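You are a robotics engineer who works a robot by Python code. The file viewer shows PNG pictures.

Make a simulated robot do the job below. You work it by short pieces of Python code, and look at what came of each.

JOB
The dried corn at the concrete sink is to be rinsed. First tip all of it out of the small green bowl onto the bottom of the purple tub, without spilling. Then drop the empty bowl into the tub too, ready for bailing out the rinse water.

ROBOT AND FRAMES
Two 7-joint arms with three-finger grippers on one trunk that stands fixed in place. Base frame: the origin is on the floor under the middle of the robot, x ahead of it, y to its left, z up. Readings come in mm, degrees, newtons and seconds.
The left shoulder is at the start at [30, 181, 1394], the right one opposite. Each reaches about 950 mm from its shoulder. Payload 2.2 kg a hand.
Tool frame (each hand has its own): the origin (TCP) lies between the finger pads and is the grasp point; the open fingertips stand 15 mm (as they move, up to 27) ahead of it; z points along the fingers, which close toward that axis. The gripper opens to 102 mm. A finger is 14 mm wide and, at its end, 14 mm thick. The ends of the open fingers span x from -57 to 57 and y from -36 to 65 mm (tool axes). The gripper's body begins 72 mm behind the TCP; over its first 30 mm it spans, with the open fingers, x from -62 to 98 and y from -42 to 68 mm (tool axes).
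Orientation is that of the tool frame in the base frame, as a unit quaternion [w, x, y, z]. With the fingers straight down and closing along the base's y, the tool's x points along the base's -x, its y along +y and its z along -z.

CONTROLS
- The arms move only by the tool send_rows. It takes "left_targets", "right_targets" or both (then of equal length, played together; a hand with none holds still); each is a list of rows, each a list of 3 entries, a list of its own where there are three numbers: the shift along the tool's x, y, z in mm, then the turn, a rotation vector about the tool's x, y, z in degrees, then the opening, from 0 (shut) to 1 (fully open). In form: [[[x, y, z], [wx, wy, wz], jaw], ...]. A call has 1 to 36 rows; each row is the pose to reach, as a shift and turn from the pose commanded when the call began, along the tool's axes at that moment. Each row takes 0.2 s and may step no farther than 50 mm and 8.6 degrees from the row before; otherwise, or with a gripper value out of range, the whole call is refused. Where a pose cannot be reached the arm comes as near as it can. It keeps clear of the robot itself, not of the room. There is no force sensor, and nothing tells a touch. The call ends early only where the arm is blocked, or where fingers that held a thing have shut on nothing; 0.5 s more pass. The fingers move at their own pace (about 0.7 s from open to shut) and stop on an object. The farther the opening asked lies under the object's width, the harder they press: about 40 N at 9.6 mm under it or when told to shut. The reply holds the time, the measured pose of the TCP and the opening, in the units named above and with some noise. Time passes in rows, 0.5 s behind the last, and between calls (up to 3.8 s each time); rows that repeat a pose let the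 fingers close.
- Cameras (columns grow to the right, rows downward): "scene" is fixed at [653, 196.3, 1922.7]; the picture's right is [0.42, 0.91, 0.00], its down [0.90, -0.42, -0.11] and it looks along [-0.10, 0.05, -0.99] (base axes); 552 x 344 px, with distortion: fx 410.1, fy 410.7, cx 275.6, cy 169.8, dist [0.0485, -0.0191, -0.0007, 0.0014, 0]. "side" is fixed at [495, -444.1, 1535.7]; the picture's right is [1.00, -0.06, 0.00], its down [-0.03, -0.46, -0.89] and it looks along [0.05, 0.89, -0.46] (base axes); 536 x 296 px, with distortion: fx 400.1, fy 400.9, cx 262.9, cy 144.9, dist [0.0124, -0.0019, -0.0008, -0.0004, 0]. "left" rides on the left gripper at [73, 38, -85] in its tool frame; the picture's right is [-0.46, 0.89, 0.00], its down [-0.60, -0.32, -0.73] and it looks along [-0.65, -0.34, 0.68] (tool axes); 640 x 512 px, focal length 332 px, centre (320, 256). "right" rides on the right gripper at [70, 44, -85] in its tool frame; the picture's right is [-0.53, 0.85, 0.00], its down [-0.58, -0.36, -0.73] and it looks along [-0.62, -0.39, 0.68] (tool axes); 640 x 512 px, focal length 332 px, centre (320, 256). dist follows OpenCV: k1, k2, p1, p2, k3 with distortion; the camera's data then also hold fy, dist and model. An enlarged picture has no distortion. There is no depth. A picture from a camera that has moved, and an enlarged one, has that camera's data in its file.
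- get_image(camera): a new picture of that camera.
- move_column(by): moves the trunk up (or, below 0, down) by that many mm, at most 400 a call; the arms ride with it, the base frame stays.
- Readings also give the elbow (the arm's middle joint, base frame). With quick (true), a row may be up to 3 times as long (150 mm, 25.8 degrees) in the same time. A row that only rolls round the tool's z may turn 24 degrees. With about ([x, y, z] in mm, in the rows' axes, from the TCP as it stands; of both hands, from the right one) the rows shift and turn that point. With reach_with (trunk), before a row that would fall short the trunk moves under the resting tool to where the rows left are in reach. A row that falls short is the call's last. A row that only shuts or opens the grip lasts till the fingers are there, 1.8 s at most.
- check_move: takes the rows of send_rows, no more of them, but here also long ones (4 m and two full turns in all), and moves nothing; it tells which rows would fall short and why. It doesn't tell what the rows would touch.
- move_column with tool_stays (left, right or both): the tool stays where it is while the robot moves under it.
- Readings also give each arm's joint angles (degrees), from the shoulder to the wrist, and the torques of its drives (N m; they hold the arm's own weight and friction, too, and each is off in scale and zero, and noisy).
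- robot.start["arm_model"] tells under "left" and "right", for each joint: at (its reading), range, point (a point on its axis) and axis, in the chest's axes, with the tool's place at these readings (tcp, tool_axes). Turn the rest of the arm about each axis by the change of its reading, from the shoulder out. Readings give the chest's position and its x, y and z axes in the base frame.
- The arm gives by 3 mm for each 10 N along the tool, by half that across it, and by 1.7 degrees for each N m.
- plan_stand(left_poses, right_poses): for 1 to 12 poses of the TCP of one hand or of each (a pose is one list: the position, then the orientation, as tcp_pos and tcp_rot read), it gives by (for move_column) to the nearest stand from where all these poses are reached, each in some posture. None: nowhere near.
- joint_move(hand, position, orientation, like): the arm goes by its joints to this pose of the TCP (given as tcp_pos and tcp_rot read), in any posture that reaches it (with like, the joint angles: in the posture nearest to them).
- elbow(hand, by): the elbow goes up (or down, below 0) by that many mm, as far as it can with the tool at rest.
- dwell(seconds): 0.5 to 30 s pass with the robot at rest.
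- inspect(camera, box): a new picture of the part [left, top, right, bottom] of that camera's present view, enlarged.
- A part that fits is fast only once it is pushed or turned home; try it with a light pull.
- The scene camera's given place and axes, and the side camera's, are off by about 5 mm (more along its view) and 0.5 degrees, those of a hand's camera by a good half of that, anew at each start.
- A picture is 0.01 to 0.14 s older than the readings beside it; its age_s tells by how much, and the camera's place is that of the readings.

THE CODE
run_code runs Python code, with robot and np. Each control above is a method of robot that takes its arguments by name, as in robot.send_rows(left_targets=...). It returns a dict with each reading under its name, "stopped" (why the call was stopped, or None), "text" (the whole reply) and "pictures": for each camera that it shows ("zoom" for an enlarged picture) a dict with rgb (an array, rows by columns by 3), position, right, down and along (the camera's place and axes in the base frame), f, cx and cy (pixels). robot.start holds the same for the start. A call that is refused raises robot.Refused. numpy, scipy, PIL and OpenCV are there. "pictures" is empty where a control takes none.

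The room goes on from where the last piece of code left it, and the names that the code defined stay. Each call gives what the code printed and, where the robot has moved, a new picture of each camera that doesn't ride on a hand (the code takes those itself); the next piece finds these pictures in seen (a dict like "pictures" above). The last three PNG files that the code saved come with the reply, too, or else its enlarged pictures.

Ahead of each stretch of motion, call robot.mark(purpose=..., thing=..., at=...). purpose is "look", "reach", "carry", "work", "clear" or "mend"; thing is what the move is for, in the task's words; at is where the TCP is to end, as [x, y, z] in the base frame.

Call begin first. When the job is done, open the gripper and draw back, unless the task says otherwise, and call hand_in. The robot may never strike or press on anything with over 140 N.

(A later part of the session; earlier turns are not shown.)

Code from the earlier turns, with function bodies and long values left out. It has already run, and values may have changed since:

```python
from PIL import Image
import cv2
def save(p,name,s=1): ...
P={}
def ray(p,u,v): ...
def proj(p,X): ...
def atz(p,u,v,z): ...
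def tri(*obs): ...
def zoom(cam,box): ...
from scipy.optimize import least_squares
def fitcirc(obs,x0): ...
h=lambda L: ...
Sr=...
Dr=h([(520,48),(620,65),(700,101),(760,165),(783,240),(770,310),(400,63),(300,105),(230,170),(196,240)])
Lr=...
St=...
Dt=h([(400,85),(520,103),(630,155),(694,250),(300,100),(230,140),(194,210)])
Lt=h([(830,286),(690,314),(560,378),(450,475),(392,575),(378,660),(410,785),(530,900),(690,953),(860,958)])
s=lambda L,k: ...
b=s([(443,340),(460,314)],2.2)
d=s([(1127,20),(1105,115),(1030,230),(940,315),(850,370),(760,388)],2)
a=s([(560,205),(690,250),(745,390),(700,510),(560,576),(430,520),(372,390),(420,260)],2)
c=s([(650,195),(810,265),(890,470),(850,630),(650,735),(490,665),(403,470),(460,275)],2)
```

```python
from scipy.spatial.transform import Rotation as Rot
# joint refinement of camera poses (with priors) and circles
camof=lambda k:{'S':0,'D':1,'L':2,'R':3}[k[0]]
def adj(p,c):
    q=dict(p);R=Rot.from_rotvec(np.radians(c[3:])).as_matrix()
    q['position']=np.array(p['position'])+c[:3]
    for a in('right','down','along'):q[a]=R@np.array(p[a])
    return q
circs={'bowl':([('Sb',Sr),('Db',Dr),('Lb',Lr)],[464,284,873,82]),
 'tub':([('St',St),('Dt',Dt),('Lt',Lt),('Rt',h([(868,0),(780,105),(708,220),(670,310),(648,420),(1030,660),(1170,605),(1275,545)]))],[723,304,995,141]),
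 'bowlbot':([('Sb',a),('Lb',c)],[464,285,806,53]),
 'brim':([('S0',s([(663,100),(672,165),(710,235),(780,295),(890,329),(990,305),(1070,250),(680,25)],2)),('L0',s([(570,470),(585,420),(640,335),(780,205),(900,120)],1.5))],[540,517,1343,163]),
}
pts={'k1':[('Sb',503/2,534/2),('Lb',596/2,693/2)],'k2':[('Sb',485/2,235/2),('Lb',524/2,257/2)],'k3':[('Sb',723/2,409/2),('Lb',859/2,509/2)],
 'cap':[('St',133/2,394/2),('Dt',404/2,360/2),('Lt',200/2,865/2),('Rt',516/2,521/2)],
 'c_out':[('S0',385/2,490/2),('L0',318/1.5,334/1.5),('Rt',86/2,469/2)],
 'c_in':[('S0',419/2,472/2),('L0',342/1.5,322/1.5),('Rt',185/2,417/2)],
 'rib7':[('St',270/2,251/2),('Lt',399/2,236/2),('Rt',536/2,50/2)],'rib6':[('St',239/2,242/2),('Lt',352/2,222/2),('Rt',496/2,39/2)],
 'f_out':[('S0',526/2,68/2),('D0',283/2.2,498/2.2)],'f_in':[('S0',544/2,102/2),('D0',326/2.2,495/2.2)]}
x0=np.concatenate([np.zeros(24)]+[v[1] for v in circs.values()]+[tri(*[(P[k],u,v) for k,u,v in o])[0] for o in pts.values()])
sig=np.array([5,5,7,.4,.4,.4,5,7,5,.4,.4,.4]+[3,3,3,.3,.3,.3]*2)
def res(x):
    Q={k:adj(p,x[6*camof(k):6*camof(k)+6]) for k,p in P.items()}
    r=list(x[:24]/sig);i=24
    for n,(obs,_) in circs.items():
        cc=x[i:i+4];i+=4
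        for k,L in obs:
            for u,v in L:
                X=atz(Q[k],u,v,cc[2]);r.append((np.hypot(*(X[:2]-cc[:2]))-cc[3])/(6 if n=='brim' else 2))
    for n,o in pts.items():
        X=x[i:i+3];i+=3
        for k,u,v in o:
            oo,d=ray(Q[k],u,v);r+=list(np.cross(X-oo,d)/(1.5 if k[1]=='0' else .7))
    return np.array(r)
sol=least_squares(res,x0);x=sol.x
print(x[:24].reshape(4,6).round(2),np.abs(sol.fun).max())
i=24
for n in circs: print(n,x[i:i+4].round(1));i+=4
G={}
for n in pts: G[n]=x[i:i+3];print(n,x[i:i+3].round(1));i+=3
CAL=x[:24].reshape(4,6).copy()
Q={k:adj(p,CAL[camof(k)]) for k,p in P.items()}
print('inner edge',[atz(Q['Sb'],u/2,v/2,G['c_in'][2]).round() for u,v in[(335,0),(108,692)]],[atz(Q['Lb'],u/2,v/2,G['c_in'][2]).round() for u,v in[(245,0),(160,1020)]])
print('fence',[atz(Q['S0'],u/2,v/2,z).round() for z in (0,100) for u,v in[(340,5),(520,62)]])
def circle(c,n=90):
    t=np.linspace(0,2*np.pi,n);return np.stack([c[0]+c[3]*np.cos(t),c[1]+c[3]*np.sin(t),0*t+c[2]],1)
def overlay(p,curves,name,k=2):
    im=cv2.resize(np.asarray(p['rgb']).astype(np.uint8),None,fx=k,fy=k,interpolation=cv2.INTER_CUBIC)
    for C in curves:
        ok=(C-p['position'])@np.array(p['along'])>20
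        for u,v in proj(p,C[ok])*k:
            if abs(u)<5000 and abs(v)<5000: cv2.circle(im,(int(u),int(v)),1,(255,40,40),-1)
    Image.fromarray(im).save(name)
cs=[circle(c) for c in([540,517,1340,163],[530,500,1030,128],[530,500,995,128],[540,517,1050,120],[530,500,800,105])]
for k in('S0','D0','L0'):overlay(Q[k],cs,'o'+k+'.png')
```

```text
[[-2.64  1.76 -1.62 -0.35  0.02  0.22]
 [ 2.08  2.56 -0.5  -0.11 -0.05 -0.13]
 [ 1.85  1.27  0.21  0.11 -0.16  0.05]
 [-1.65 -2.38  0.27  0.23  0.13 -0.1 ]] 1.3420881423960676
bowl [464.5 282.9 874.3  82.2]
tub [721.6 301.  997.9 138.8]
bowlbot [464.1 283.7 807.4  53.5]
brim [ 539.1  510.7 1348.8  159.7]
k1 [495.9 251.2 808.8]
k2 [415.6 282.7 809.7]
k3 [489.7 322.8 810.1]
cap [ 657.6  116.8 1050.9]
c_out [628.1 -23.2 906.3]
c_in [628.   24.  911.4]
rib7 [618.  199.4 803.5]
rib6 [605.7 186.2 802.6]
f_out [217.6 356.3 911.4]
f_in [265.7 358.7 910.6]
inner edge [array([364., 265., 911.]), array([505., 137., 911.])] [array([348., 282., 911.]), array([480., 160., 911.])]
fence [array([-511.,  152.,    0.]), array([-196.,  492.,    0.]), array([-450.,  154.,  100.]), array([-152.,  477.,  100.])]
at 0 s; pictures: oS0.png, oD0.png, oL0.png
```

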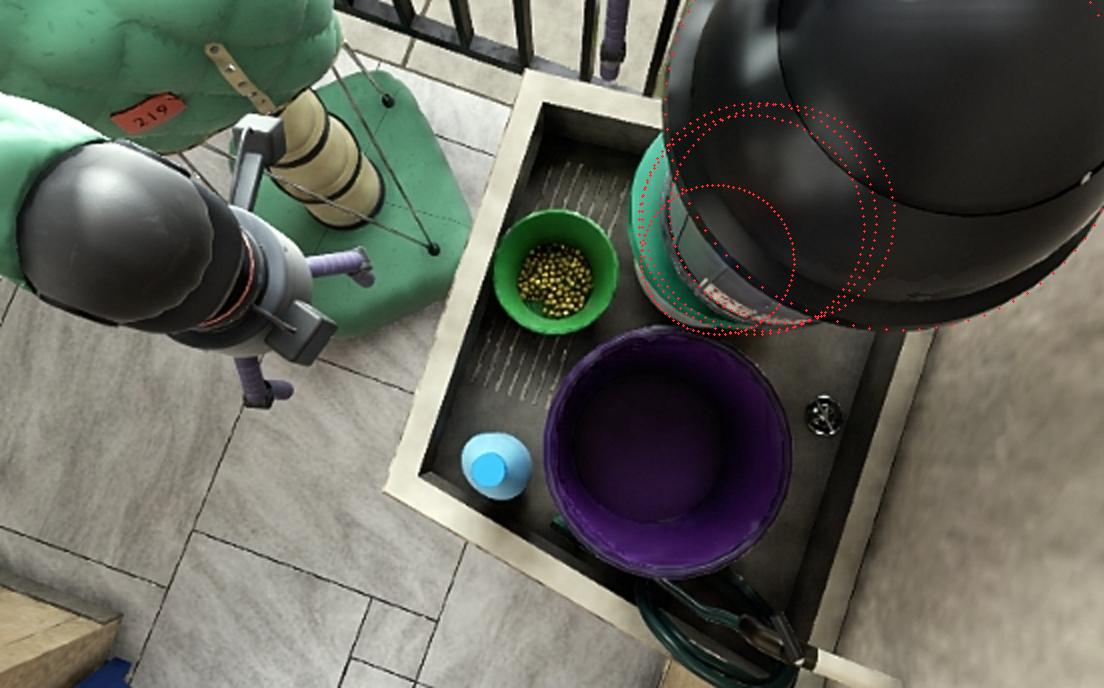

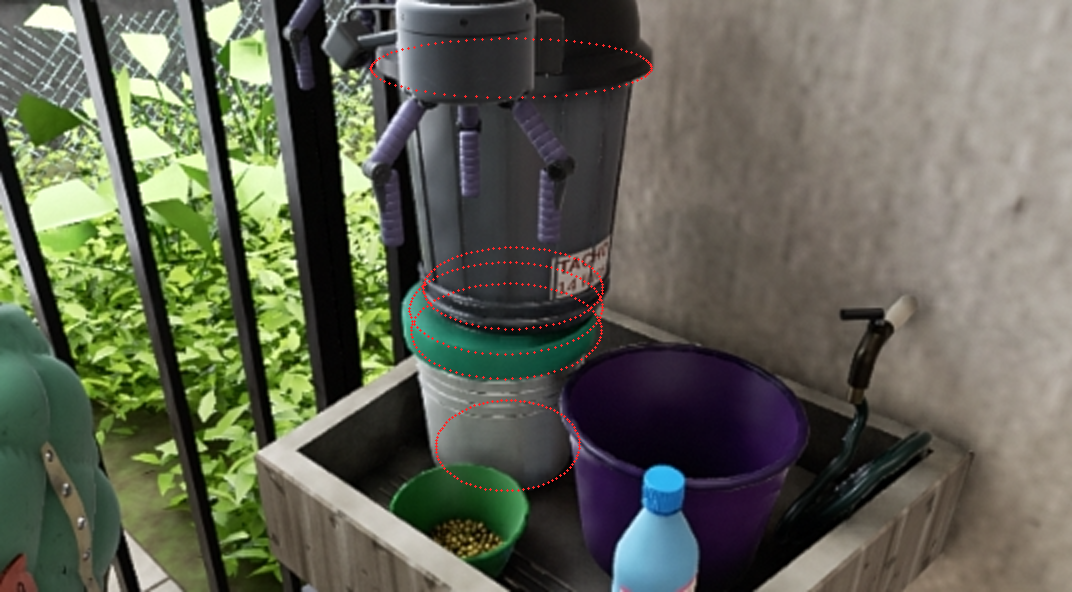

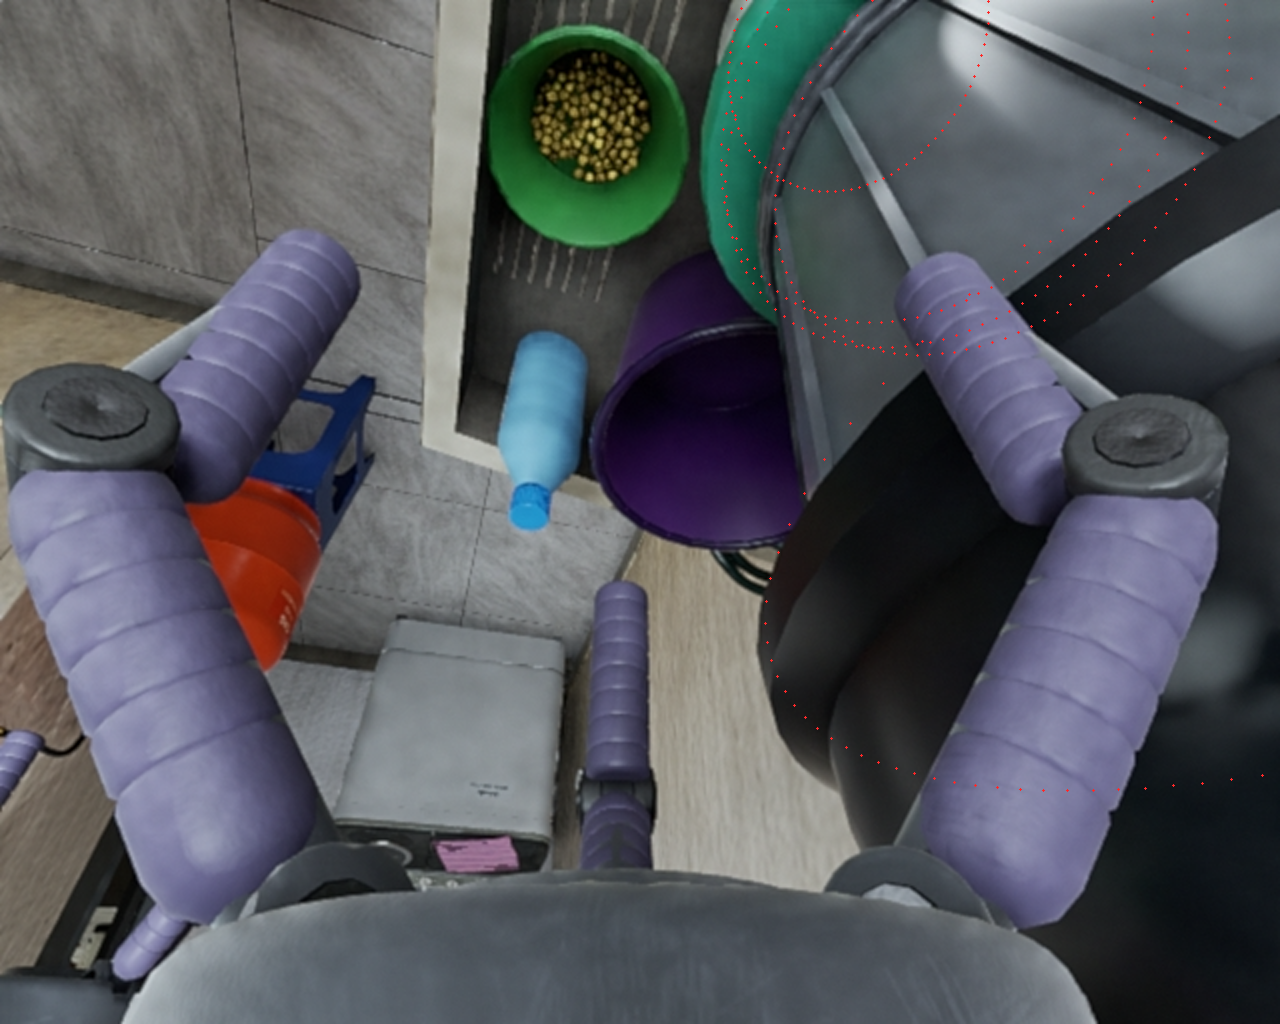

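```python
def rz(a):return Rot.from_euler('z',a,degrees=True).as_matrix()
def rv(ax,a):ax=np.array(ax,float);return Rot.from_rotvec(ax/np.linalg.norm(ax)*np.radians(a)).as_matrix()
def T(R,p):M=np.eye(4);M[:3,:3]=R;M[:3,3]=p;return M
def q2R(q):return Rot.from_quat([q[1],q[2],q[3],q[0]]).as_matrix()
def R2q(R):q=Rot.from_matrix(R).as_quat();return [float(q[3]),float(q[0]),float(q[1]),float(q[2])]
def app(M,X):return np.asarray(X)@M[:3,:3].T+M[:3,3]
def az(a):return np.array([np.cos(np.radians(a)),np.sin(np.radians(a)),0])
def poly_sd(X2,poly):
    poly=np.array(poly,float);d=np.full(len(X2),1e9);ins=np.zeros(len(X2),bool)
    for A,B in zip(poly,np.roll(poly,-1,0)):
        e=B-A;t=np.clip((X2-A)@e/(e@e),0,1);d=np.minimum(d,np.linalg.norm(X2-A-t[:,None]*e,axis=1))
        if e[1]!=0: ins^=((A[1]>X2[:,1])!=(B[1]>X2[:,1]))&(X2[:,0]<A[0]+(X2[:,1]-A[1])*e[0]/e[1])
    return np.where(ins,-d,d)
def rev(c,poly):return lambda X:poly_sd(np.stack([np.hypot(X[:,0]-c[0],X[:,1]-c[1]),X[:,2]],1),poly)
nS=np.array([.678,.735,0]);TUB=np.array([722.,302,0]);BOWL=np.array([464.5,283,874.])
OBS={'tub':rev(TUB,[(-50,780),(107,780),(107,802),(132,988),(140,990),(140,1001),(127,1001),(102,807),(-50,807)]),
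 'pail':rev((521,500),[(-50,800),(108,800),(122,992),(131,992),(131,1032),(-50,1032)]),
 'can':rev((540,513),[(-50,1030),(120,1030),(122,1070),(145,1335),(162,1335),(162,1362),(148,1370),(140,1430),(100,1490),(-50,1520)]),
 'bottle':rev((657,117),[(-20,800),(43,800),(43,975),(19,1022),(19,1052),(-20,1052)]),
 'wall':lambda X:poly_sd(np.stack([X@nS,X[:,2]],1),[(408,700),(443,700),(443,911),(408,911)]),
 'tap':lambda X:np.linalg.norm(X-np.clip(X,[895,300,950],[1000,345,1110]),axis=1)}
def gsph(w):
    S=[];r=w/2+7
    tip=15+12*(1-(w/102)**2)
    for a in(90,210,330):
        u=az(a)
        for z in np.linspace(tip-7,tip-48,5):S.append([*(u*r)[:2],z,7])
        k=np.array([*(u*(r+10))[:2],tip-50]);S.append([*k,11]);b=np.array([*(u*30)[:2],-74])
        for t in(.33,.66,1):S.append([*(k+(b-k)*t),9])
    for z in(-82,-100,-120,-140,-160):
        for a in range(0,360,30):S.append([*(az(a)*34)[:2],z,11])
    for z in(-90,-115):S.append([-48,15,z,15]);S.append([-48,-10,z,15])
    S+= [[79,43,-91,25],[55,28,-100,14],[65,35,-118,8]]
    return np.array(S)
bs=[[*(az(a)*(r))[:2],z,2.5] for r,z in((79.5,-1),(72,-18),(66,-36),(60,-53),(54,-69)) for a in range(0,360,8)]+[[0,0,-69,2.5]]
BS=np.array(bs)
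def fk(hand,q,chest):
    m=robot.start['arm_model'][hand];M=chest.copy();pts=[]
    for qi,q0,p,ax in zip(q,m['at'],m['point'],m['axis']):
        p=np.array(p);pts.append(app(M,p));R=rv(ax,qi-q0);M=M@T(R,p-R@p)
    return M@T(np.array(m['tool_axes']).T,m['tcp']),np.array(pts)
def chestT(dz=0):return T(np.array(robot.start['chest axes']).T,np.array(robot.start['chest position'])+[0,0,dz])
def ik(hand,M,q0,dz):
    rg=np.array(robot.start['arm_model'][hand]['range']);C=chestT(dz);q0=np.clip(q0,rg[:,0]+.1,rg[:,1]-.1)
    def f(q):
        F,_=fk(hand,q,C);return np.r_[F[:3,3]-M[:3,3],300*Rot.from_matrix(F[:3,:3]@M[:3,:3].T).as_rotvec(),.02*(q-q0)]
    s_=least_squares(f,q0,bounds=(rg[:,0],rg[:,1]));return s_.x,np.linalg.norm(s_.fun[:6])
def armsph(hand,q,dz):
    F,p=fk(hand,q,chestT(dz));S=[]
    for A,B,r in((p[2],p[3],70),(p[3],p[5],58),(p[5],p[6],46)):
        for t in np.linspace(0,1,9):S.append([*(A+(B-A)*t),r])
    return np.array(S)
def tr(M,S):return np.c_[app(M,S[:,:3]),S[:,3]]
def clear(S):
    d={k:(f(S[:,:3])-S[:,3]).min() for k,f in OBS.items()};k=min(d,key=d.get);return f'{k} {d[k]:.0f}'
def ss(A,B):return (np.linalg.norm(A[:,None,:3]-B[None,:,:3],axis=2)-A[:,None,3]-B[None,:,3]).min()
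# grip in the bowl's frame: origin rim centre, +x toward the gripped spot
WA=20
def gripT(depth=10):
    z=np.array([-np.sin(np.radians(WA)),0,-np.cos(np.radians(WA))]);y=np.array([-np.cos(np.radians(WA)),0,np.sin(np.radians(WA))])
    return T(np.stack([np.cross(y,z),y,z],1),np.array([79.3,0,0])+z*depth-y*2.8)
GB=gripT()
def bowlT(c,alpha,theta=0,daz=None):
    daz=alpha+180 if daz is None else daz
    return T(rv(np.cross([0,0,1],az(daz)),theta)@rz(alpha),c)
def bowlLip(lip,alpha,theta,daz=None):
    daz=alpha+180 if daz is None else daz
    Rt=rv(np.cross([0,0,1],az(daz)),theta);return T(Rt@rz(alpha),np.array(lip)-Rt@az(daz)*80)
qL0=np.array(robot.start['left_joint angles']);qR0=np.array(robot.start['right_joint angles'])
print(fk('left',qL0,chestT())[0].round(2))
def report(Bs,dz,q=None,w=8,RS=None,bowl=True):
    q=qL0.copy() if q is None else q
    if RS is None:RS=np.r_[armsph('right',qR0,dz),tr(fk('right',qR0,chestT(dz))[0],gsph(100))]
    for i,B in enumerate(Bs):
        M=B@GB if bowl else B;q,e=ik('left',M,q,dz);A=armsph('left',q,dz);g=tr(M,gsph(w if np.isscalar(w) else w[i]))
        print(i,M[:3,3].round(),'q',q.round().astype(int),f'e{e:.0f}','|b',clear(tr(B,BS)) if bowl else '','|g',clear(g),'|a',clear(A),f'|R {ss(np.r_[A,g],RS):.0f}')
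    return q
for dz in(0,-200):
  print('dz',dz)
  for al in(-43,-55,-70,-85):report([bowlT(BOWL,al)],dz)
  report([bowlT([460,255,1095],-55),bowlT([600,265,1095],-55),bowlT([690,295,1100],-55,10,180),bowlLip([650,290,1040],-30,45,195),bowlLip([690,295,990],-10,80,200),bowlLip([720,300,960],0,120,200),
   bowlLip([680,300,980],-30,60,170),bowlT([722,315,1000],-80,25),bowlT([722,315,900],-80,20)],dz)
```

```text
[[-1.00000e+00  0.00000e+00  0.00000e+00  3.82450e+02]
 [ 0.00000e+00  1.00000e+00  0.00000e+00  3.67240e+02]
 [-0.00000e+00  0.00000e+00 -1.00000e+00  1.37104e+03]
 [ 0.00000e+00  0.00000e+00  0.00000e+00  1.00000e+00]]
dz 0
0 [522. 229. 864.] q [ 11  75  22  55 -49  50  78] e0 |b wall -2 |g tub 5 |a tub 10 |R 63
0 [510. 219. 864.] q [  9  71  28  57 -56  47  75] e0 |b wall -2 |g tub 23 |a bottle 36 |R 52
0 [491. 209. 864.] q [  8  65  37  59 -66  44  73] e0 |b wall -2 |g wall -0 |a wall 57 |R 44
0 [471. 205. 864.] q [  7  58  48  60 -78  41  70] e0 |b wall -2 |g wall -14 |a wall 56 |R 45
0 [ 505.  191. 1085.] q [ -2  41  30  79 -44  56  73] e0 |b pail 59 |g tub 107 |a can 138 |R -38
1 [ 645.  201. 1085.] q [ -1  66  12  49 -38  72  56] e0 |b tub 22 |g bottle 55 |a can 122 |R -8
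2 [ 736.  231. 1098.] q [  1  84  -1  28 -38  75  48] e0 |b tub 55 |g tub 84 |a can 112 |R -10
3 [ 764.  263. 1129.] q [  2  50  36  38 -64  43 103] e0 |b tub 63 |g bottle 90 |a can 96 |R 16
4 [ 737.  270. 1134.] q [   4   32   90    6 -118   37  172] e0 |b tub 55 |g bottle 40 |a bottle 124 |R 14
5 [ 665.  252. 1098.] q [  -2   33   95    2 -122   52  172] e215 |b tub 41 |g bottle 5 |a bottle 118 |R -3
6 [ 760.  259. 1108.] q [ 11  44  33  58 -95   7 137] e0 |b tub 41 |g bottle 79 |a can 26 |R 76
7 [ 735.  241. 1024.] q [ 10  88  -3  25 -16  66   6] e0 |b tub 34 |g tub 49 |a can 50 |R 57
8 [735. 239. 917.] q [ 11 107 -11  18 -22  62   8] e20 |b tub 7 |g tub 17 |a tub 55 |R 76
dz -200
0 [522. 229. 864.] q [  4  46  25  74 -41  57  76] e0 |b wall -2 |g tub 5 |a tub 10 |R 11
0 [510. 219. 864.] q [  2  42  30  77 -47  54  71] e0 |b wall -2 |g tub 23 |a bottle 36 |R -6
0 [491. 209. 864.] q [  0  36  37  81 -54  50  66] e0 |b wall -2 |g wall -0 |a wall 57 |R -25
0 [471. 205. 864.] q [ -1  29  45  84 -63  46  61] e0 |b wall -2 |g wall -14 |a wall 56 |R -21
0 [ 505.  191. 1085.] q [ -9  26  18  86 -35  73  64] e0 |b pail 59 |g tub 107 |a can 137 |R -17
1 [ 645.  201. 1085.] q [ -7  53   5  53 -34  87  51] e0 |b tub 22 |g bottle 55 |a can 119 |R 7
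2 [ 736.  231. 1098.] q [ -4  76  -8  24 -36  93  41] e0 |b tub 55 |g tub 84 |a can 122 |R -1
3 [ 764.  263. 1129.] q [ -4  43  15  53 -53  54  92] e0 |b tub 63 |g bottle 90 |a can 89 |R 33
4 [ 737.  270. 1134.] q [  -3   13   57   55 -109   42  166] e0 |b tub 55 |g bottle 40 |a can 116 |R 20
5 [ 665.  252. 1098.] q [  -8   20   95    2 -120   55  172] e160 |b tub 41 |g bottle 5 |a bottle 61 |R -66
6 [ 760.  259. 1108.] q [  4  15  67  25 -24  31  67] e0 |b tub 41 |g bottle 79 |a can 44 |R 94
7 [ 735.  241. 1024.] q [  4  62  17  17 -15  81   7] e0 |b tub 34 |g tub 49 |a can 69 |R 45
8 [735. 239. 917.] q [  6  72  18  15 -21  75  10] e0 |b tub 7 |g tub 17 |a tub 51 |R 31
at 0 s; pictures: none, as the robot has not moved
```

```python
from scipy.optimize import brentq
def oop(M,dz):
    _,p=fk('left',qL0,chestT(dz));sh=p[1];ax=p[1]-p[0];w=M[:3,3]-228.5*M[:3,2]-np.array([4,3,0])
    n=np.cross(ax,w-sh);n/=np.linalg.norm(n);return np.degrees(np.arcsin(n@M[:3,2]))
far=np.array([[0,-2000,0,1.]])
for dz in(-200,-320):
  for de in(0,20,40):
    print('dz',dz,'offset',de);Bs=[];ds=[]
    for th,lip,ph in((15,[600,290,1075],18),(30,[645,295,1050],10),(45,[675,295,1015],4),(60,[695,295,980],0),(75,[710,295,960],0),(90,[725,298,955],0),(105,[735,300,955],0),(120,[745,302,960],0)):
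        d=brentq(lambda d:oop(bowlLip(lip,d-180-de,th,d)@GB,dz)-ph,140,290) if oop(bowlLip(lip,140-180-de,th,140)@GB,dz)*1<ph<oop(bowlLip(lip,290-180-de,th,290)@GB,dz) else 175
        Bs.append(bowlLip(lip,d-180-de,th,d));ds.append((th,round(d),round(oop(Bs[-1]@GB,dz))))
    print(ds);report(Bs,dz,q=np.array([-4,50,15,50,-30,80,50.]),RS=far)
```

```text
dz -200 offset 0
[(15, 175, 21), (30, 175, 18), (45, 147, 4), (60, 163, 0), (75, 176, 0), (90, 184, 0), (105, 190, 0), (120, 195, 0)]
0 [ 755.  276. 1106.] q [  3  77 -11  18 -21  96  80] e31 |b tub 41 |g tub 107 |a can 52 |R 2461
1 [ 787.  283. 1120.] q [  4  76 -11  18 -18  85  79] e12 |b tub 59 |g tap 92 |a can 38 |R 2466
2 [ 775.  230. 1120.] q [ 4 52  1 49 -5 57 51] e0 |b tub 24 |g tub 97 |a can 16 |R 2516
3 [ 780.  270. 1112.] q [ 8 39 10 65  0 27 58] e0 |b tub 26 |g can 81 |a can -14 |R 2541
4 [ 761.  292. 1110.] q [10 29 17 80 -3 -3 69] e0 |b tub 31 |g can 57 |a can 4 |R 2548
5 [ 735.  299. 1114.] q [ 11  24  25  89   0 -31  69] e0 |b tub 37 |g can 48 |a can 38 |R 2529
6 [ 704.  295. 1111.] q [ 11  23  33  93   0 -58  70] e0 |b tub 45 |g bottle 49 |a can 73 |R 2502
7 [ 677.  283. 1102.] q [ 11  28  40  90   0 -83  70] e0 |b tub 43 |g tub 21 |a tub 52 |R 2449
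dz -200 offset 20
[(15, 175, 27), (30, 175, 25), (45, 175, 22), (60, 152, 0), (75, 166, 0), (90, 175, 0), (105, 182, 0), (120, 187, 0)]
0 [ 748.  250. 1105.] q [ -1  79 -11  18 -27  96  64] e16 |b tub 41 |g tub 96 |a can 88 |R 2450
1 [ 780.  256. 1118.] q [  0  85 -15   8 -25  89  62] e0 |b tub 59 |g tub 99 |a can 86 |R 2437
2 [ 788.  258. 1116.] q [  1  96 -26   2 -22  83  60] e30 |b tub 42 |g tap 89 |a can 86 |R 2412
3 [ 758.  231. 1108.] q [  6  96 -26   2   0  79  32] e90 |b tub 21 |g bottle 88 |a can 47 |R 2423
4 [ 752.  257. 1106.] q [  8  97 -26   2   0  65  42] e143 |b tub 28 |g bottle 67 |a can 38 |R 2424
5 [ 733.  270. 1109.] q [  9 100 -26   2   1  49  47] e201 |b tub 37 |g tub 47 |a can 38 |R 2421
6 [ 706.  272. 1106.] q [ 10 118 -26   2  -9 -13  60] e245 |b tub 46 |g tub 20 |a tub -15 |R 2378
7 [ 681.  267. 1098.] q [ 10 118  -9   2  -1 -60  53] e231 |b tub 46 |g tub -5 |a tub -56 |R 2346
dz -200 offset 40
[(15, 175, 33), (30, 175, 32), (45, 175, 29), (60, 146, 0), (75, 160, 0), (90, 169, 0), (105, 176, 0), (120, 181, 0)]
0 [ 733.  228. 1101.] q [ -4  64   2  30 -33  86  53] e0 |b tub 41 |g tub 84 |a can 103 |R 2477
1 [ 767.  234. 1111.] q [ -3  53  10  40 -35  66  60] e0 |b tub 59 |g tub 89 |a can 89 |R 2502
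2 [ 777.  235. 1107.] q [ -2  39  22  52 -44  43  73] e0 |b tub 42 |g bottle 76 |a can 79 |R 2527
3 [ 733.  209. 1096.] q [ 5 21 36 69  1 11 10] e0 |b tub 18 |g tub 70 |a can 41 |R 2530
4 [ 737.  232. 1093.] q [  7  16  43  73  -1 -13  22] e0 |b tub 27 |g tub 37 |a can 62 |R 2509
5 [ 726.  246. 1095.] q [  8  14  51  76   0 -37  28] e0 |b tub 37 |g tub 11 |a can 87 |R 2493
6 [ 705.  252. 1093.] q [  9  16  58  75   0 -61  32] e0 |b tub 47 |g tub -15 |a tub 60 |R 2460
7 [ 685.  250. 1087.] q [  9  23  63  68   0 -82  35] e0 |b tub 48 |g tub -20 |a tub 36 |R 2411
dz -320 offset 0
[(15, 175, 20), (30, 175, 19), (45, 143, 4), (60, 159, 0), (75, 172, 0), (90, 181, 0), (105, 187, 0), (120, 192, 0)]
0 [ 755.  276. 1106.] q [  0  69 -11  18 -22 102  80] e56 |b tub 41 |g tub 107 |a can 60 |R 2416
1 [ 787.  283. 1120.] q [  0  68 -11  18 -19  91  79] e39 |b tub 59 |g tap 92 |a can 45 |R 2421
2 [ 770.  223. 1120.] q [ 1 57 -6 32 -4 77 49] e0 |b tub 21 |g tub 96 |a can 32 |R 2443
3 [ 778.  264. 1112.] q [ 5 36  6 56  0 44 58] e0 |b tub 24 |g can 81 |a can 1 |R 2481
4 [ 761.  288. 1110.] q [ 7 22 16 74  1 13 64] e0 |b tub 30 |g can 53 |a can 5 |R 2496
5 [ 735.  298. 1114.] q [  8  13  24  86  -1 -15  70] e0 |b tub 37 |g can 44 |a can 27 |R 2500
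6 [ 704.  296. 1111.] q [  8   9  32  94   0 -42  70] e0 |b tub 46 |g can 45 |a can 62 |R 2500
7 [ 676.  287. 1102.] q [  8  11  40  95   0 -69  70] e0 |b tub 44 |g tub 21 |a tub 52 |R 2463
dz -320 offset 20
[(15, 175, 27), (30, 175, 26), (45, 175, 24), (60, 148, 0), (75, 163, 0), (90, 172, 0), (105, 179, 0), (120, 184, 0)]
0 [ 748.  250. 1105.] q [ -4  70 -11  18 -28 102  63] e41 |b tub 41 |g tub 96 |a can 97 |R 2406
1 [ 780.  256. 1118.] q [ -3  69 -11  18 -26  90  64] e24 |b tub 59 |g tub 99 |a can 83 |R 2410
2 [ 788.  258. 1116.] q [ -3  87 -26   2 -24  89  60] e3 |b tub 42 |g tap 89 |a can 86 |R 2370
3 [ 754.  227. 1108.] q [  3  86 -26   2   0  87  32] e66 |b tub 19 |g tub 89 |a can 41 |R 2383
4 [ 750.  255. 1106.] q [  5  87 -26   2   0  75  42] e119 |b tub 27 |g tub 71 |a can 29 |R 2387
5 [ 731.  270. 1109.] q [  6  88 -26   2   0  63  47] e179 |b tub 37 |g tub 47 |a can 22 |R 2389
6 [ 705.  274. 1106.] q [  7  91 -26   2   1  45  49] e242 |b tub 47 |g tub 20 |a can 31 |R 2383
7 [ 679.  270. 1098.] q [  7 118 -26   2  -1 -42  54] e259 |b tub 47 |g tub -5 |a tub -56 |R 2319
dz -320 offset 40
[(15, 175, 33), (30, 175, 33), (45, 175, 31), (60, 143, 0), (75, 157, 0), (90, 166, 0), (105, 172, 0), (120, 178, 0)]
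0 [ 733.  228. 1101.] q [ -7  72 -11  18 -34 102  46] e15 |b tub 41 |g tub 84 |a can 129 |R 2396
1 [ 767.  234. 1111.] q [ -7  76 -14  10 -33  94  46] e0 |b tub 59 |g tub 89 |a can 125 |R 2386
2 [ 777.  235. 1107.] q [ -6  89 -26   2 -31  88  45] e28 |b tub 42 |g bottle 76 |a can 128 |R 2358
3 [ 727.  207. 1096.] q [  1  87 -26   2   0  86  10] e105 |b tub 17 |g tub 70 |a can 53 |R 2380
4 [ 732.  230. 1093.] q [  3  88 -26   2   0  73  21] e151 |b tub 26 |g tub 37 |a can 49 |R 2381
5 [ 723.  247. 1095.] q [  5  90 -26   2   1  59  27] e202 |b tub 37 |g tub 11 |a can 44 |R 2381
6 [ 702.  253. 1093.] q [  6  96 -26   2   4  34  28] e257 |b tub 47 |g tub -15 |a can 61 |R 2370
7 [ 682.  254. 1087.] q [  6 118 -26   2  -1 -43  36] e249 |b tub 48 |g tub -21 |a tub -50 |R 2317
at 0 s; pictures: none, as the robot has not moved
```

```python
import time
from scipy.sparse import lil_matrix
mL=robot.start['arm_model']['left'];RG=np.array(mL['range'])
OFF=np.array(robot.start['left_tcp_pos'])-fk('left',qL0,chestT())[0][:3,3]
def fkb(Qs,dz):
    n=len(Qs);C=chestT(dz);C[:3,3]+=OFF;M=np.tile(C,(n,1,1));pts=[]
    for j in range(7):
        p=np.array(mL['point'][j]);ax=np.array(mL['axis'][j]);ax=ax/np.linalg.norm(ax)
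        pts.append(M[:,:3,:3]@p+M[:,:3,3]);R=Rot.from_rotvec(np.radians(Qs[:,j]-mL['at'][j])[:,None]*ax).as_matrix()
        A=np.tile(np.eye(4),(n,1,1));A[:,:3,:3]=R;A[:,:3,3]=p-R@p;M=M@A
    return M@T(np.array(mL['tool_axes']).T,mL['tcp']),np.stack(pts,1)
GS=gsph(8);BS2=BS[::2]
def clr(X,r,keys):
    n,m,_=X.shape;return np.stack([(OBS[k](X.reshape(-1,3)).reshape(n,m)-r).min(1) for k in keys],1)
def appb(M,X):return np.einsum('nij,mj->nmi',M[:,:3,:3],X)+M[:,None,:3,3]
tt=np.linspace(0,1,9)[None,:,None];AR=np.r_[[70]*9,[58]*9,[46]*9]
def state(Qs,dz):
    M,p=fkb(Qs,dz);B=M@np.linalg.inv(GB);up=B[:,2,:3]
    th=np.degrees(np.arccos(np.clip(up[:,2],-1,1)));low=-up[:,:2]/(np.linalg.norm(up[:,:2],axis=1)[:,None]+1e-6)
    de=np.degrees(np.arctan2(-low[:,1],-low[:,0]));lip=B[:,:3,3]+np.einsum('nij,nj->ni',B[:,:3,:2],low*80)
    A=np.concatenate([p[:,a,None]+(p[:,b,None]-p[:,a,None])*tt for a,b in((2,3),(3,5),(5,6))],1)
    return dict(M=M,B=B,up=up,th=th,de=de,lip=lip,p=p,reach=np.linalg.norm(p[:,5]-p[:,1],axis=1),
      cb=clr(appb(B,BS2[:,:3]),2.5,['tub','pail','can','bottle']),cg=clr(appb(M,GS[:,:3]),GS[:,3],['tub','can','bottle','tap']),ca=clr(A,AR,['can','tub','bottle']))
pos=lambda x:np.maximum(x,0)
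def optimise(Q0,dz,task,it=60):
    N=len(Q0)
    def knot(Qs):
        S=state(Qs,dz)
        return np.c_[task(S),pos(S['reach']-700),pos(Qs-RG[:,1]+10),pos(RG[:,0]+10-Qs),pos(60-S['ca'])*.7,.05*(Qs[:,2]-.3*Qs[:,3])]
    D1=np.kron(np.diff(np.eye(N),axis=0),np.eye(7))*.12;D2=np.kron(np.diff(np.eye(N),2,axis=0),np.diag([3,1.5,1,1.5,1,1,1]))*.6;D=np.r_[D1,D2]
    f=lambda x:np.r_[knot(x.reshape(N,7)).ravel(),D@x]
    def J(x):
        Qs=x.reshape(N,7);r0=knot(Qs);m=r0.shape[1];Jm=np.zeros((N*m,N*7))
        for j in range(7):
            Q2=Qs.copy();Q2[:,j]+=.02;d=(knot(Q2)-r0)/.02
            for i in range(N):Jm[i*m:(i+1)*m,i*7+j]=d[i]
        return np.r_[Jm,D]
    s_=least_squares(f,Q0.ravel(),J,max_nfev=it);return s_.x.reshape(N,7),s_.cost
def show(Qs,dz):
    S=state(Qs,dz)
    for i,q in enumerate(Qs):
        B=S['B'][i];print(i,q.round().astype(int),'c',B[:3,3].round(),'lip',S['lip'][i].round(),f"th{S['th'][i]:.0f} de{S['de'][i]:.0f} daz{np.degrees(np.arctan2(B[1,2],B[0,2]))%360:.0f} r{S['reach'][i]:.0f} b{S['cb'][i].min():.0f} g{S['cg'][i].min():.0f} a{S['ca'][i].min():.0f}")
TH=np.array([2,10,20,30,40,50,60,70,80,90,100,110,120.])
def task(S):
    d=np.linalg.norm(S['lip'][:,:2]-TUB[:2],axis=1)
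    return np.c_[2*(S['th']-TH),pos(d-np.interp(TH,[0,20,40,60,80,120],[170,115,80,55,35,30])),pos(S['lip'][:,2]-np.interp(TH,[0,40,65,80,100,120],[1110,1050,990,965,965,980])),
      pos(28-S['cb']),pos(28-S['cg']),(S['de']-np.interp(TH,[0,60,120],[40,30,10]))*np.interp(TH,[0,50],[.02,.3])]
Q0=np.array([np.interp(TH,[0,30,60,90,120],c) for c in zip([-6,53,5,53,-34,87,51],[-3,53,10,40,-30,66,55],[3,30,20,65,-15,20,45],[8,22,30,85,-5,-30,55],[10,25,40,90,0,-83,60])]).T
SOL={}
for dz in(0,-120,-240):
    t0=time.time();SOL[dz],cst=optimise(Q0,dz,task);print('dz',dz,cst,time.time()-t0);show(SOL[dz],dz)
```

```text
dz 0 89.92109332835756 1.2245137691497803
0 [  2  37  37  65 -56  45  13] c [ 660.  311. 1110.] lip [ 661.  391. 1107.] th2 de25 daz89 r563 b28 g69 a97
1 [  3  34  39  64 -47  40  12] c [ 655.  302. 1106.] lip [ 635.  378. 1091.] th10 de35 daz105 r561 b31 g75 a87
2 [  4  32  41  63 -37  35  11] c [ 658.  287. 1103.] lip [ 627.  356. 1075.] th20 de38 daz114 r558 b28 g74 a77
3 [  5  30  43  62 -27  27  10] c [ 667.  271. 1099.] lip [ 631.  330. 1059.] th30 de39 daz122 r555 b28 g64 a68
4 [  6  29  46  61 -19  18  10] c [ 683.  258. 1095.] lip [ 644.  305. 1044.] th40 de41 daz130 r550 b28 g61 a61
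5 [  7  29  48  61 -11   6  11] c [ 700.  253. 1089.] lip [ 661.  286. 1027.] th51 de42 daz140 r543 b27 g72 a56
6 [ 9 30 51 62 -3 -8 15] c [ 707.  259. 1074.] lip [ 673.  278. 1004.] th61 de39 daz152 r535 b25 g87 a55
7 [ 10  32  51  63   4 -22  22] c [ 709.  271. 1057.] lip [683. 279. 982.] th71 de34 daz164 r529 b27 g63 a58
8 [ 11  35  51  64   7 -38  32] c [ 706.  282. 1043.] lip [692. 284. 964.] th80 de29 daz176 r523 b31 g44 a66
9 [ 12  39  51  66   8 -54  42] c [ 699.  290. 1033.] lip [699. 290. 953.] th90 de24 daz185 r516 b38 g33 a76
10 [ 12  43  51  68   8 -70  50] c [ 688.  292. 1031.] lip [702. 295. 952.] th100 de19 daz192 r509 b41 g30 a86
11 [ 13  47  50  70   7 -86  57] c [ 674.  290. 1037.] lip [700. 298. 962.] th110 de14 daz197 r504 b40 g32 a92
12 [  14   52   49   72    6 -101   63] c [ 655.  285. 1049.] lip [692. 300. 980.] th120 de8 daz201 r500 b36 g40 a84
dz -120 132.55126664271504 2.6992650032043457
0 [-12  30  27  79 -47  58  32] c [ 591.  229. 1110.] lip [ 557.  301. 1107.] th2 de35 daz115 r539 b36 g58 a167
1 [ -8  29  27  76 -40  53  25] c [ 617.  242. 1109.] lip [ 587.  315. 1094.] th10 de31 daz112 r551 b28 g50 a140
2 [ -4  27  27  74 -33  46  19] c [ 646.  251. 1109.] lip [ 610.  316. 1081.] th20 de36 daz119 r559 b27 g54 a109
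3 [ -1  25  29  73 -24  38  14] c [ 665.  253. 1106.] lip [ 627.  311. 1065.] th30 de38 daz123 r558 b28 g58 a83
4 [  1  23  32  73 -17  27  11] c [ 683.  252. 1100.] lip [ 644.  299. 1048.] th40 de41 daz130 r548 b28 g62 a64
5 [  3  21  37  74 -11  13  11] c [ 700.  252. 1089.] lip [ 662.  286. 1027.] th50 de44 daz138 r532 b26 g67 a56
6 [ 5 19 40 76 -5 -2 14] c [ 706.  260. 1075.] lip [ 673.  281. 1005.] th61 de43 daz148 r513 b24 g80 a52
7 [  7  20  42  78  -2 -16  21] c [ 706.  271. 1057.] lip [682. 281. 982.] th71 de39 daz158 r497 b27 g67 a57
8 [  9  22  42  82  -2 -31  32] c [ 703.  284. 1044.] lip [690. 287. 965.] th80 de33 daz167 r483 b32 g51 a59
9 [ 12  24  41  86  -4 -45  44] c [ 700.  292. 1038.] lip [700. 292. 958.] th90 de26 daz173 r469 b38 g42 a61
10 [ 14  26  40  89 -10 -59  54] c [ 697.  294. 1041.] lip [711. 293. 962.] th100 de20 daz176 r456 b40 g40 a63
11 [ 17  30  39  93 -16 -73  62] c [ 689.  288. 1045.] lip [717. 287. 970.] th110 de14 daz178 r445 b38 g42 a62
12 [ 20  34  38  95 -22 -88  69] c [ 672.  275. 1050.] lip [711. 274. 980.] th120 de6 daz179 r434 b29 g54 a61
dz -240 57.75767195347502 1.339653730392456
0 [-12  54   8  41 -35  93  40] c [ 643.  230. 1110.] lip [ 574.  271. 1107.] th2 de36 daz149 r691 b32 g28 a153
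1 [-11  46  12  45 -33  83  40] c [ 656.  244. 1108.] lip [ 589.  284. 1094.] th10 de37 daz149 r676 b28 g43 a134
2 [ -9  39  17  50 -31  71  40] c [ 672.  252. 1105.] lip [ 608.  290. 1077.] th20 de38 daz149 r657 b28 g59 a116
3 [ -7  32  22  54 -29  59  41] c [ 685.  256. 1097.] lip [ 626.  291. 1057.] th30 de38 daz149 r635 b30 g70 a98
4 [ -5  24  28  59 -27  46  42] c [ 696.  258. 1090.] lip [ 643.  289. 1039.] th40 de38 daz150 r608 b30 g81 a82
5 [ -3  18  34  63 -26  32  44] c [ 702.  261. 1081.] lip [ 657.  285. 1020.] th50 de37 daz152 r578 b28 g88 a69
6 [  0  12  39  68 -25  18  46] c [ 706.  265. 1072.] lip [ 670.  283. 1002.] th60 de37 daz154 r546 b27 g89 a58
7 [  3   8  43  72 -23   3  48] c [ 708.  271. 1057.] lip [683. 282. 982.] th70 de34 daz156 r517 b27 g76 a56
8 [  6   7  46  76 -20 -11  51] c [ 712.  276. 1044.] lip [699. 281. 965.] th80 de30 daz161 r495 b27 g56 a58
9 [  8   7  47  80 -16 -25  56] c [ 716.  279. 1037.] lip [717. 279. 957.] th90 de24 daz166 r477 b28 g43 a59
10 [ 10   9  47  83 -14 -40  60] c [ 720.  286. 1036.] lip [734. 284. 957.] th100 de19 daz172 r463 b33 g34 a62
11 [ 12  11  47  86 -12 -56  64] c [ 719.  298. 1041.] lip [747. 297. 966.] th110 de14 daz178 r451 b44 g30 a67
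12 [ 14  14  46  89 -11 -72  67] c [ 709.  313. 1050.] lip [749. 316. 980.] th120 de9 daz184 r438 b46 g28 a64
at 0 s; pictures: none, as the robot has not moved
```

```python
from scipy.spatial.transform import Slerp,RotationSpline
from scipy.interpolate import CubicSpline
DZ=-240
def cur(r,hand):return T(q2R(r[hand+'_tcp_rot']),r[hand+'_tcp_pos'])
def rows(M0,Ms,jaws):
    jaws=np.broadcast_to(jaws,len(Ms));out=[]
    for M,j in zip(Ms,jaws):
        D=np.linalg.inv(M0)@M;out.append([D[:3,3].round(2).tolist(),Rot.from_matrix(D[:3,:3]).as_rotvec(degrees=True).round(3).tolist(),float(j)])
    return out
def ease(n):t=np.arange(1,n+1)/n;return t*t*(3-2*t)
def bez(C,t):
    C=[np.array(c,float) for c in C]
    while len(C)>1:C=[a*(1-t)+b*t for a,b in zip(C,C[1:])]
    return C[0]
def path(M0,M1,n,via=()):
    sl=Slerp([0,1],Rot.from_matrix([M0[:3,:3],M1[:3,:3]]))
    return [T(sl(t).as_matrix(),bez([M0[:3,3],*via,M1[:3,3]],t)) for t in np.clip(ease(n),0,1)]
def steps(M0,Ms):
    L=[M0]+list(Ms);return [(round(float(np.linalg.norm(a[:3,3]-b[:3,3]))),round(float(np.degrees(Rot.from_matrix(a[:3,:3].T@b[:3,:3]).magnitude())),1)) for a,b in zip(L,L[1:])]
for al in(-50,-53,-56,-59):
    g=tr(bowlT(BOWL,al)@GB,gsph(55));print(al,{k:round((f(g[:,:3])-g[:,3]).min()) for k,f in OBS.items()})
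AL=-55
MG=bowlT(BOWL,AL)@GB;MP=MG@T(np.eye(3),[0,0,-70]);MPh=T(np.eye(3),[0,0,-DZ])@MP
L0=cur(robot.start,'left');R0=cur(robot.start,'right')
pl=path(L0,MPh,11,[[390,250,1350],[480,205,1290]])
R1=T(R0[:3,:3],[400,-100,1340]);pr=path(R0,R1,8)+[R1]*3
q=qL0.copy();qr=qR0.copy()
for M,Mr in zip(pl,pr):
    qr,_=ik('right',Mr,qr,0);q=report([M],0,q,w=100,RS=np.r_[armsph('right',qr,0),tr(Mr,gsph(100))],bowl=False)
for d in(-60,-120,-180,-240):report([T(np.eye(3),[0,0,d])@MPh],d,q,w=55,RS=far,bowl=False)
RS1=np.r_[armsph('right',qr,DZ),tr(T(np.eye(3),[0,0,DZ])@R1,gsph(100))]
report([bowlT(BOWL,AL),bowlT([465,250,1000],-60),bowlT([480,230,1100],-62),bowlT([560,230,1110],-64)],DZ,q,RS=RS1)
jl=1-.45*ease(11)
print(steps(L0,pl),steps(R0,pr))
print(robot.check_move(left_targets=rows(L0,pl,jl),right_targets=rows(R0,pr,1))['text'])
S=state(SOL[DZ],DZ)
print(robot.plan_stand(left_poses=[[*M[:3,3].tolist(),*R2q(M[:3,:3])] for M in [MG,*S['M'][::2],bowlT([722,315,900],-85,20)@GB]])['text'])
```

```text
-50 {'tub': 16, 'pail': 122, 'can': 154, 'bottle': 47, 'wall': 17, 'tap': 308}
-53 {'tub': 20, 'pail': 126, 'can': 158, 'bottle': 48, 'wall': 12, 'tap': 313}
-56 {'tub': 25, 'pail': 130, 'can': 163, 'bottle': 51, 'wall': 6, 'tap': 319}
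-59 {'tub': 30, 'pail': 131, 'can': 168, 'bottle': 54, 'wall': 1, 'tap': 324}
0 [ 387.  362. 1368.] q [ 15  -6  13 108 -23  61  -4] e0 |b  |g can 11 |a can 71 |R 193
0 [ 389.  340. 1363.] q [ 12  -6  14 109 -25  61   3] e0 |b  |g can 23 |a can 81 |R 188
0 [ 396.  312. 1355.] q [  7  -5  16 110 -27  60  14] e0 |b  |g can 39 |a can 94 |R 179
0 [ 410.  281. 1340.] q [  2  -1  18 109 -30  60  25] e0 |b  |g can 51 |a can 107 |R 164
0 [ 429.  254. 1320.] q [ -2   4  20 105 -32  61  36] e0 |b  |g can 64 |a can 120 |R 157
0 [ 452.  232. 1293.] q [ -4  10  21 101 -34  61  45] e0 |b  |g can 77 |a can 133 |R 161
0 [ 475.  216. 1262.] q [ -5  17  22  95 -36  62  53] e0 |b  |g can 90 |a can 134 |R 171
0 [ 496.  206. 1230.] q [ -5  24  23  90 -38  62  59] e0 |b  |g can 107 |a can 138 |R 168
0 [ 511.  202. 1200.] q [ -5  30  23  85 -39  63  63] e0 |b  |g can 123 |a can 145 |R 163
0 [ 520.  200. 1178.] q [ -4  34  23  82 -39  63  66] e0 |b  |g can 127 |a can 149 |R 161
0 [ 523.  199. 1169.] q [ -4  36  23  81 -40  63  67] e0 |b  |g can 129 |a can 150 |R 160
0 [ 523.  199. 1109.] q [ -4  36  23  81 -40  63  67] e0 |b  |g tub 95 |a can 132 |R 2470
0 [ 523.  199. 1049.] q [ -4  36  23  81 -40  63  67] e0 |b  |g tub 52 |a can 123 |R 2444
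0 [523. 199. 989.] q [ -4  36  23  81 -40  63  67] e0 |b  |g tub 33 |a bottle 79 |R 2418
0 [523. 199. 929.] q [ -4  36  23  81 -40  63  67] e0 |b  |g wall 20 |a bottle 48 |R 2394
0 [510. 219. 864.] q [  0  39  27  81 -45  57  70] e0 |b wall -2 |g tub 23 |a bottle 36 |R 164
1 [504. 182. 990.] q [ -9  28  23  86 -38  67  64] e0 |b wall 18 |g wall 56 |a bottle 92 |R 148
2 [ 517.  161. 1090.] q [-14  26  17  82 -34  78  58] e0 |b tub 63 |g bottle 106 |a can 161 |R 122
3 [ 594.  159. 1100.] q [-13  40  11  65 -34  85  50] e0 |b tub 38 |g bottle 53 |a bottle 152 |R 139
[(8, 0.9), (22, 2.6), (31, 3.8), (36, 4.7), (39, 5.3), (41, 5.5), (42, 5.3), (40, 4.7), (34, 3.8), (24, 2.6), (9, 0.9)] [(8, 0.0), (21, 0.0), (29, 0.0), (34, 0.0), (34, 0.0), (29, 0.0), (21, 0.0), (8, 0.0), (0, 0.0), (0, 0.0), (0, 0.0)]
every row is in reach
by: None
at 0 s; pictures: scene, side
```

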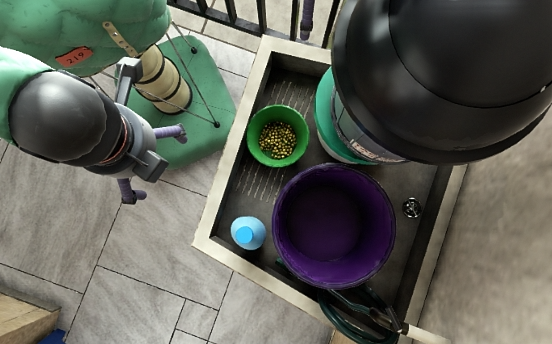

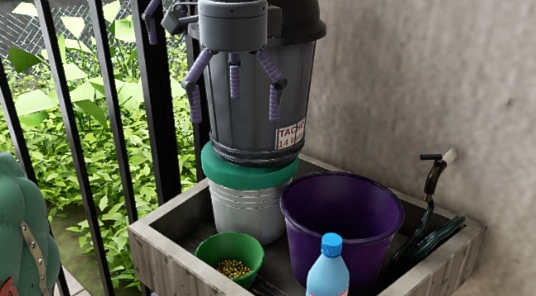

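```python
ps=lambda Ms:robot.plan_stand(left_poses=[[*M[:3,3].tolist(),*R2q(M[:3,:3])] for M in Ms])['text']
print('grasp',ps([MG]))
for i,M in enumerate(S['M']):print(i,ps([M]))
for c_,al,th in(([722,315,900],-85,20),([715,315,900],-100,20),([715,305,900],-120,20),([715,310,905],-85,30),([710,310,910],-60,35),([710,305,915],-45,40)):
    M=bowlT(c_,al,th)@GB;w=M[:3,3]-228.5*M[:3,2];print(al,th,w.round(),np.linalg.norm(w-[30,181,1154]).round(),ps([M]))
```

```text
grasp by: -100.0
0 by: -100.0
1 by: 0.0
2 by: 0.0
3 by: 0.0
4 by: 0.0
5 by: 0.0
6 by: 0.0
7 by: 0.0
8 by: 0.0
9 by: 0.0
10 by: 0.0
11 by: 0.0
12 by: 0.0
-85 20 [ 729.  238. 1146.] 701.0 by: None
-100 20 [ 702.  239. 1146.] 674.0 by: -200.0
-120 20 [ 676.  238. 1146.] 649.0 by: -200.0
-85 30 [ 718.  277. 1160.] 695.0 by: None
-60 35 [ 716.  300. 1167.] 696.0 by: None
-45 40 [ 702.  313. 1172.] 685.0 by: -200.0
at 0 s; pictures: scene, side
```

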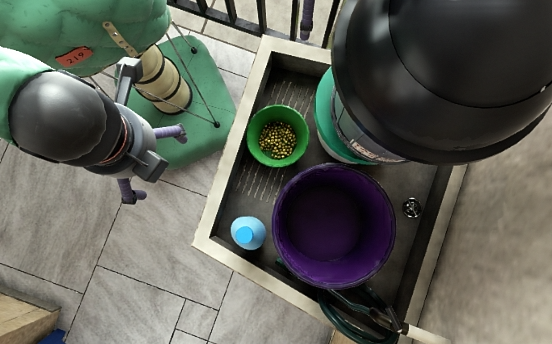

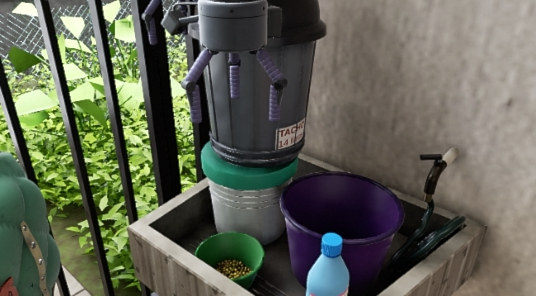

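```python
TH=np.array([2,10,20,30,40,50,60,70,80,90,100,110,120.])
def task1(S):
    d=np.linalg.norm(S['lip'][:,:2]-TUB[:2],axis=1)
    return np.c_[2*(S['th']-TH),pos(d-np.interp(TH,[0,20,40,60,80,120],[150,105,78,52,32,28])),pos(S['lip'][:,2]-np.interp(TH,[0,40,65,80,100,120],[1110,1050,990,965,965,980])),
      pos(28-S['cb']),pos(32-S['cg']),(S['de']-np.interp(TH,[0,60,120],[40,30,10]))*np.interp(TH,[0,50],[.02,.3]),pos(S['reach']-660)]
QP,cst=optimise(SOL[DZ],DZ,task1);show(QP,DZ)
BR=bowlT([724,312,905],-112,21);MR=BR@GB
qrel,e=ik('left',MR,np.array([4,55,10,45,-20,85,-10.]),DZ);print(qrel.round(),e)
N2=15;wl=np.zeros(N2);wl[-1]=1;wf=np.zeros(N2);wf[0]=1
ME=state(QP,DZ)['M'][-1]
def perr(M,M1):return np.c_[M[:,:3,3]-M1[:3,3],200*Rot.from_matrix(M[:,:3,:3]@M1[:3,:3].T).as_rotvec()]
def task2(S):
    cb=np.interp(np.arange(N2),[0,N2-4,N2-1],[26,26,8])[:,None]
    return np.c_[3*wf[:,None]*perr(S['M'],ME),3*wl[:,None]*perr(S['M'],MR),pos(cb-S['cb']),pos(28-S['cg'])*(1-wl[:,None]),pos(S['reach']-670)]
QR,cst=optimise(np.r_[QP[::-1][:10],np.linspace(QP[3],qrel,6)[1:]],DZ,task2);print();show(QR,DZ)
up=T(np.eye(3),[0,0,-DZ])
seq=[pl[4],MPh]+[up@M for M in [MG,bowlT([465,250,1000],-60)@GB,bowlT([500,230,1105],-64)@GB,*state(QP,DZ)['M'],*state(QR,DZ)['M'][1:]]]
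print(len(seq),robot.check_move(left_targets=rows(L0,seq,.5),right_targets=rows(R0,[R1]*len(seq),1))['text'])
```

```text
0 [-13  45  12  52 -36  85  34] c [ 637.  238. 1110.] lip [ 586.  300. 1107.] th2 de27 daz130 r660 b36 g32 a150
1 [-11  41  15  52 -34  78  34] c [ 657.  246. 1107.] lip [ 595.  295. 1093.] th10 de39 daz142 r655 b28 g39 a133
2 [ -9  36  18  53 -32  68  34] c [ 678.  250. 1103.] lip [ 617.  293. 1076.] th20 de41 daz144 r647 b28 g53 a117
3 [ -7  31  23  55 -29  58  37] c [ 690.  252. 1097.] lip [ 632.  290. 1057.] th30 de39 daz146 r631 b28 g65 a100
4 [ -5  24  28  58 -27  46  40] c [ 698.  255. 1090.] lip [ 645.  287. 1039.] th40 de38 daz149 r609 b28 g78 a83
5 [ -3  18  34  62 -25  33  43] c [ 705.  260. 1082.] lip [ 659.  284. 1020.] th50 de37 daz152 r581 b28 g89 a69
6 [  0  12  40  67 -25  18  46] c [ 709.  265. 1072.] lip [ 674.  283. 1002.] th60 de37 daz154 r549 b27 g87 a58
7 [  3   8  44  71 -23   4  48] c [ 710.  271. 1057.] lip [685. 282. 982.] th70 de34 daz156 r519 b27 g76 a56
8 [  6   6  47  75 -20 -11  51] c [ 712.  277. 1044.] lip [699. 281. 965.] th80 de30 daz161 r495 b27 g55 a59
9 [  9   7  48  80 -16 -26  55] c [ 713.  280. 1034.] lip [713. 280. 954.] th90 de24 daz166 r474 b28 g40 a59
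10 [ 11   8  48  83 -14 -41  60] c [ 713.  291. 1034.] lip [727. 289. 955.] th100 de19 daz172 r457 b37 g33 a62
11 [ 13   9  48  87 -12 -56  65] c [ 709.  305. 1042.] lip [737. 305. 967.] th110 de13 daz179 r442 b50 g32 a63
12 [ 15  12  48  90 -10 -72  69] c [ 696.  321. 1050.] lip [735. 325. 980.] th120 de7 daz187 r426 b37 g32 a60
[  5.  55.  14.  46. -21.  64. -18.] 0.003580233732207298

0 [ 15  11  50  89 -10 -72  69] c [ 696.  321. 1050.] lip [735. 325. 980.] th120 de7 daz187 r426 b37 g32 a60
1 [ 12   9  48  85 -13 -56  65] c [ 718.  300. 1054.] lip [747. 299. 980.] th111 de14 daz178 r447 b53 g41 a65
2 [ 10   8  47  82 -16 -41  60] c [ 730.  283. 1060.] lip [746. 280. 982.] th102 de21 daz170 r467 b37 g51 a60
3 [  7   8  45  79 -19 -25  56] c [ 733.  272. 1065.] lip [735. 271. 985.] th92 de27 daz163 r487 b28 g56 a60
4 [  5   8  43  75 -23 -10  51] c [ 728.  267. 1068.] lip [716. 272. 989.] th81 de33 daz158 r507 b26 g66 a60
5 [  2  10  41  72 -26   5  48] c [ 718.  267. 1064.] lip [691. 279. 990.] th69 de37 daz155 r526 b25 g76 a58
6 [  0  14  38  68 -27  19  44] c [ 707.  270. 1061.] lip [669. 290. 993.] th57 de39 daz153 r549 b26 g82 a59
7 [ -1  18  35  64 -27  31  41] c [ 698.  276. 1058.] lip [650. 302. 999.] th48 de39 daz151 r572 b27 g72 a62
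8 [ -2  23  30  61 -27  42  37] c [ 692.  283. 1056.] lip [ 639.  316. 1006.] th39 de39 daz148 r595 b26 g64 a63
9 [ -2  29  27  58 -27  50  31] c [ 691.  291. 1052.] lip [ 636.  332. 1010.] th32 de38 daz143 r615 b26 g56 a64
10 [ -1  34  23  55 -26  56  24] c [ 695.  299. 1041.] lip [ 644.  350. 1006.] th26 de35 daz135 r631 b26 g48 a63
11 [  0  39  20  53 -25  60  15] c [ 701.  305. 1017.] lip [662. 369. 988.] th21 de28 daz122 r643 b26 g38 a63
12 [  1  44  18  51 -24  62   5] c [709. 309. 984.] lip [692. 383. 958.] th19 de17 daz103 r652 b27 g30 a67
13 [  3  49  17  49 -23  63  -6] c [717. 311. 945.] lip [725. 386. 919.] th19 de7 daz84 r659 b27 g29 a72
14 [  5  54  15  48 -21  64 -17] c [724. 312. 905.] lip [752. 381. 876.] th21 de-0 daz68 r666 b12 g17 a57
32 every row is in reach
at 0 s; pictures: scene, side
```

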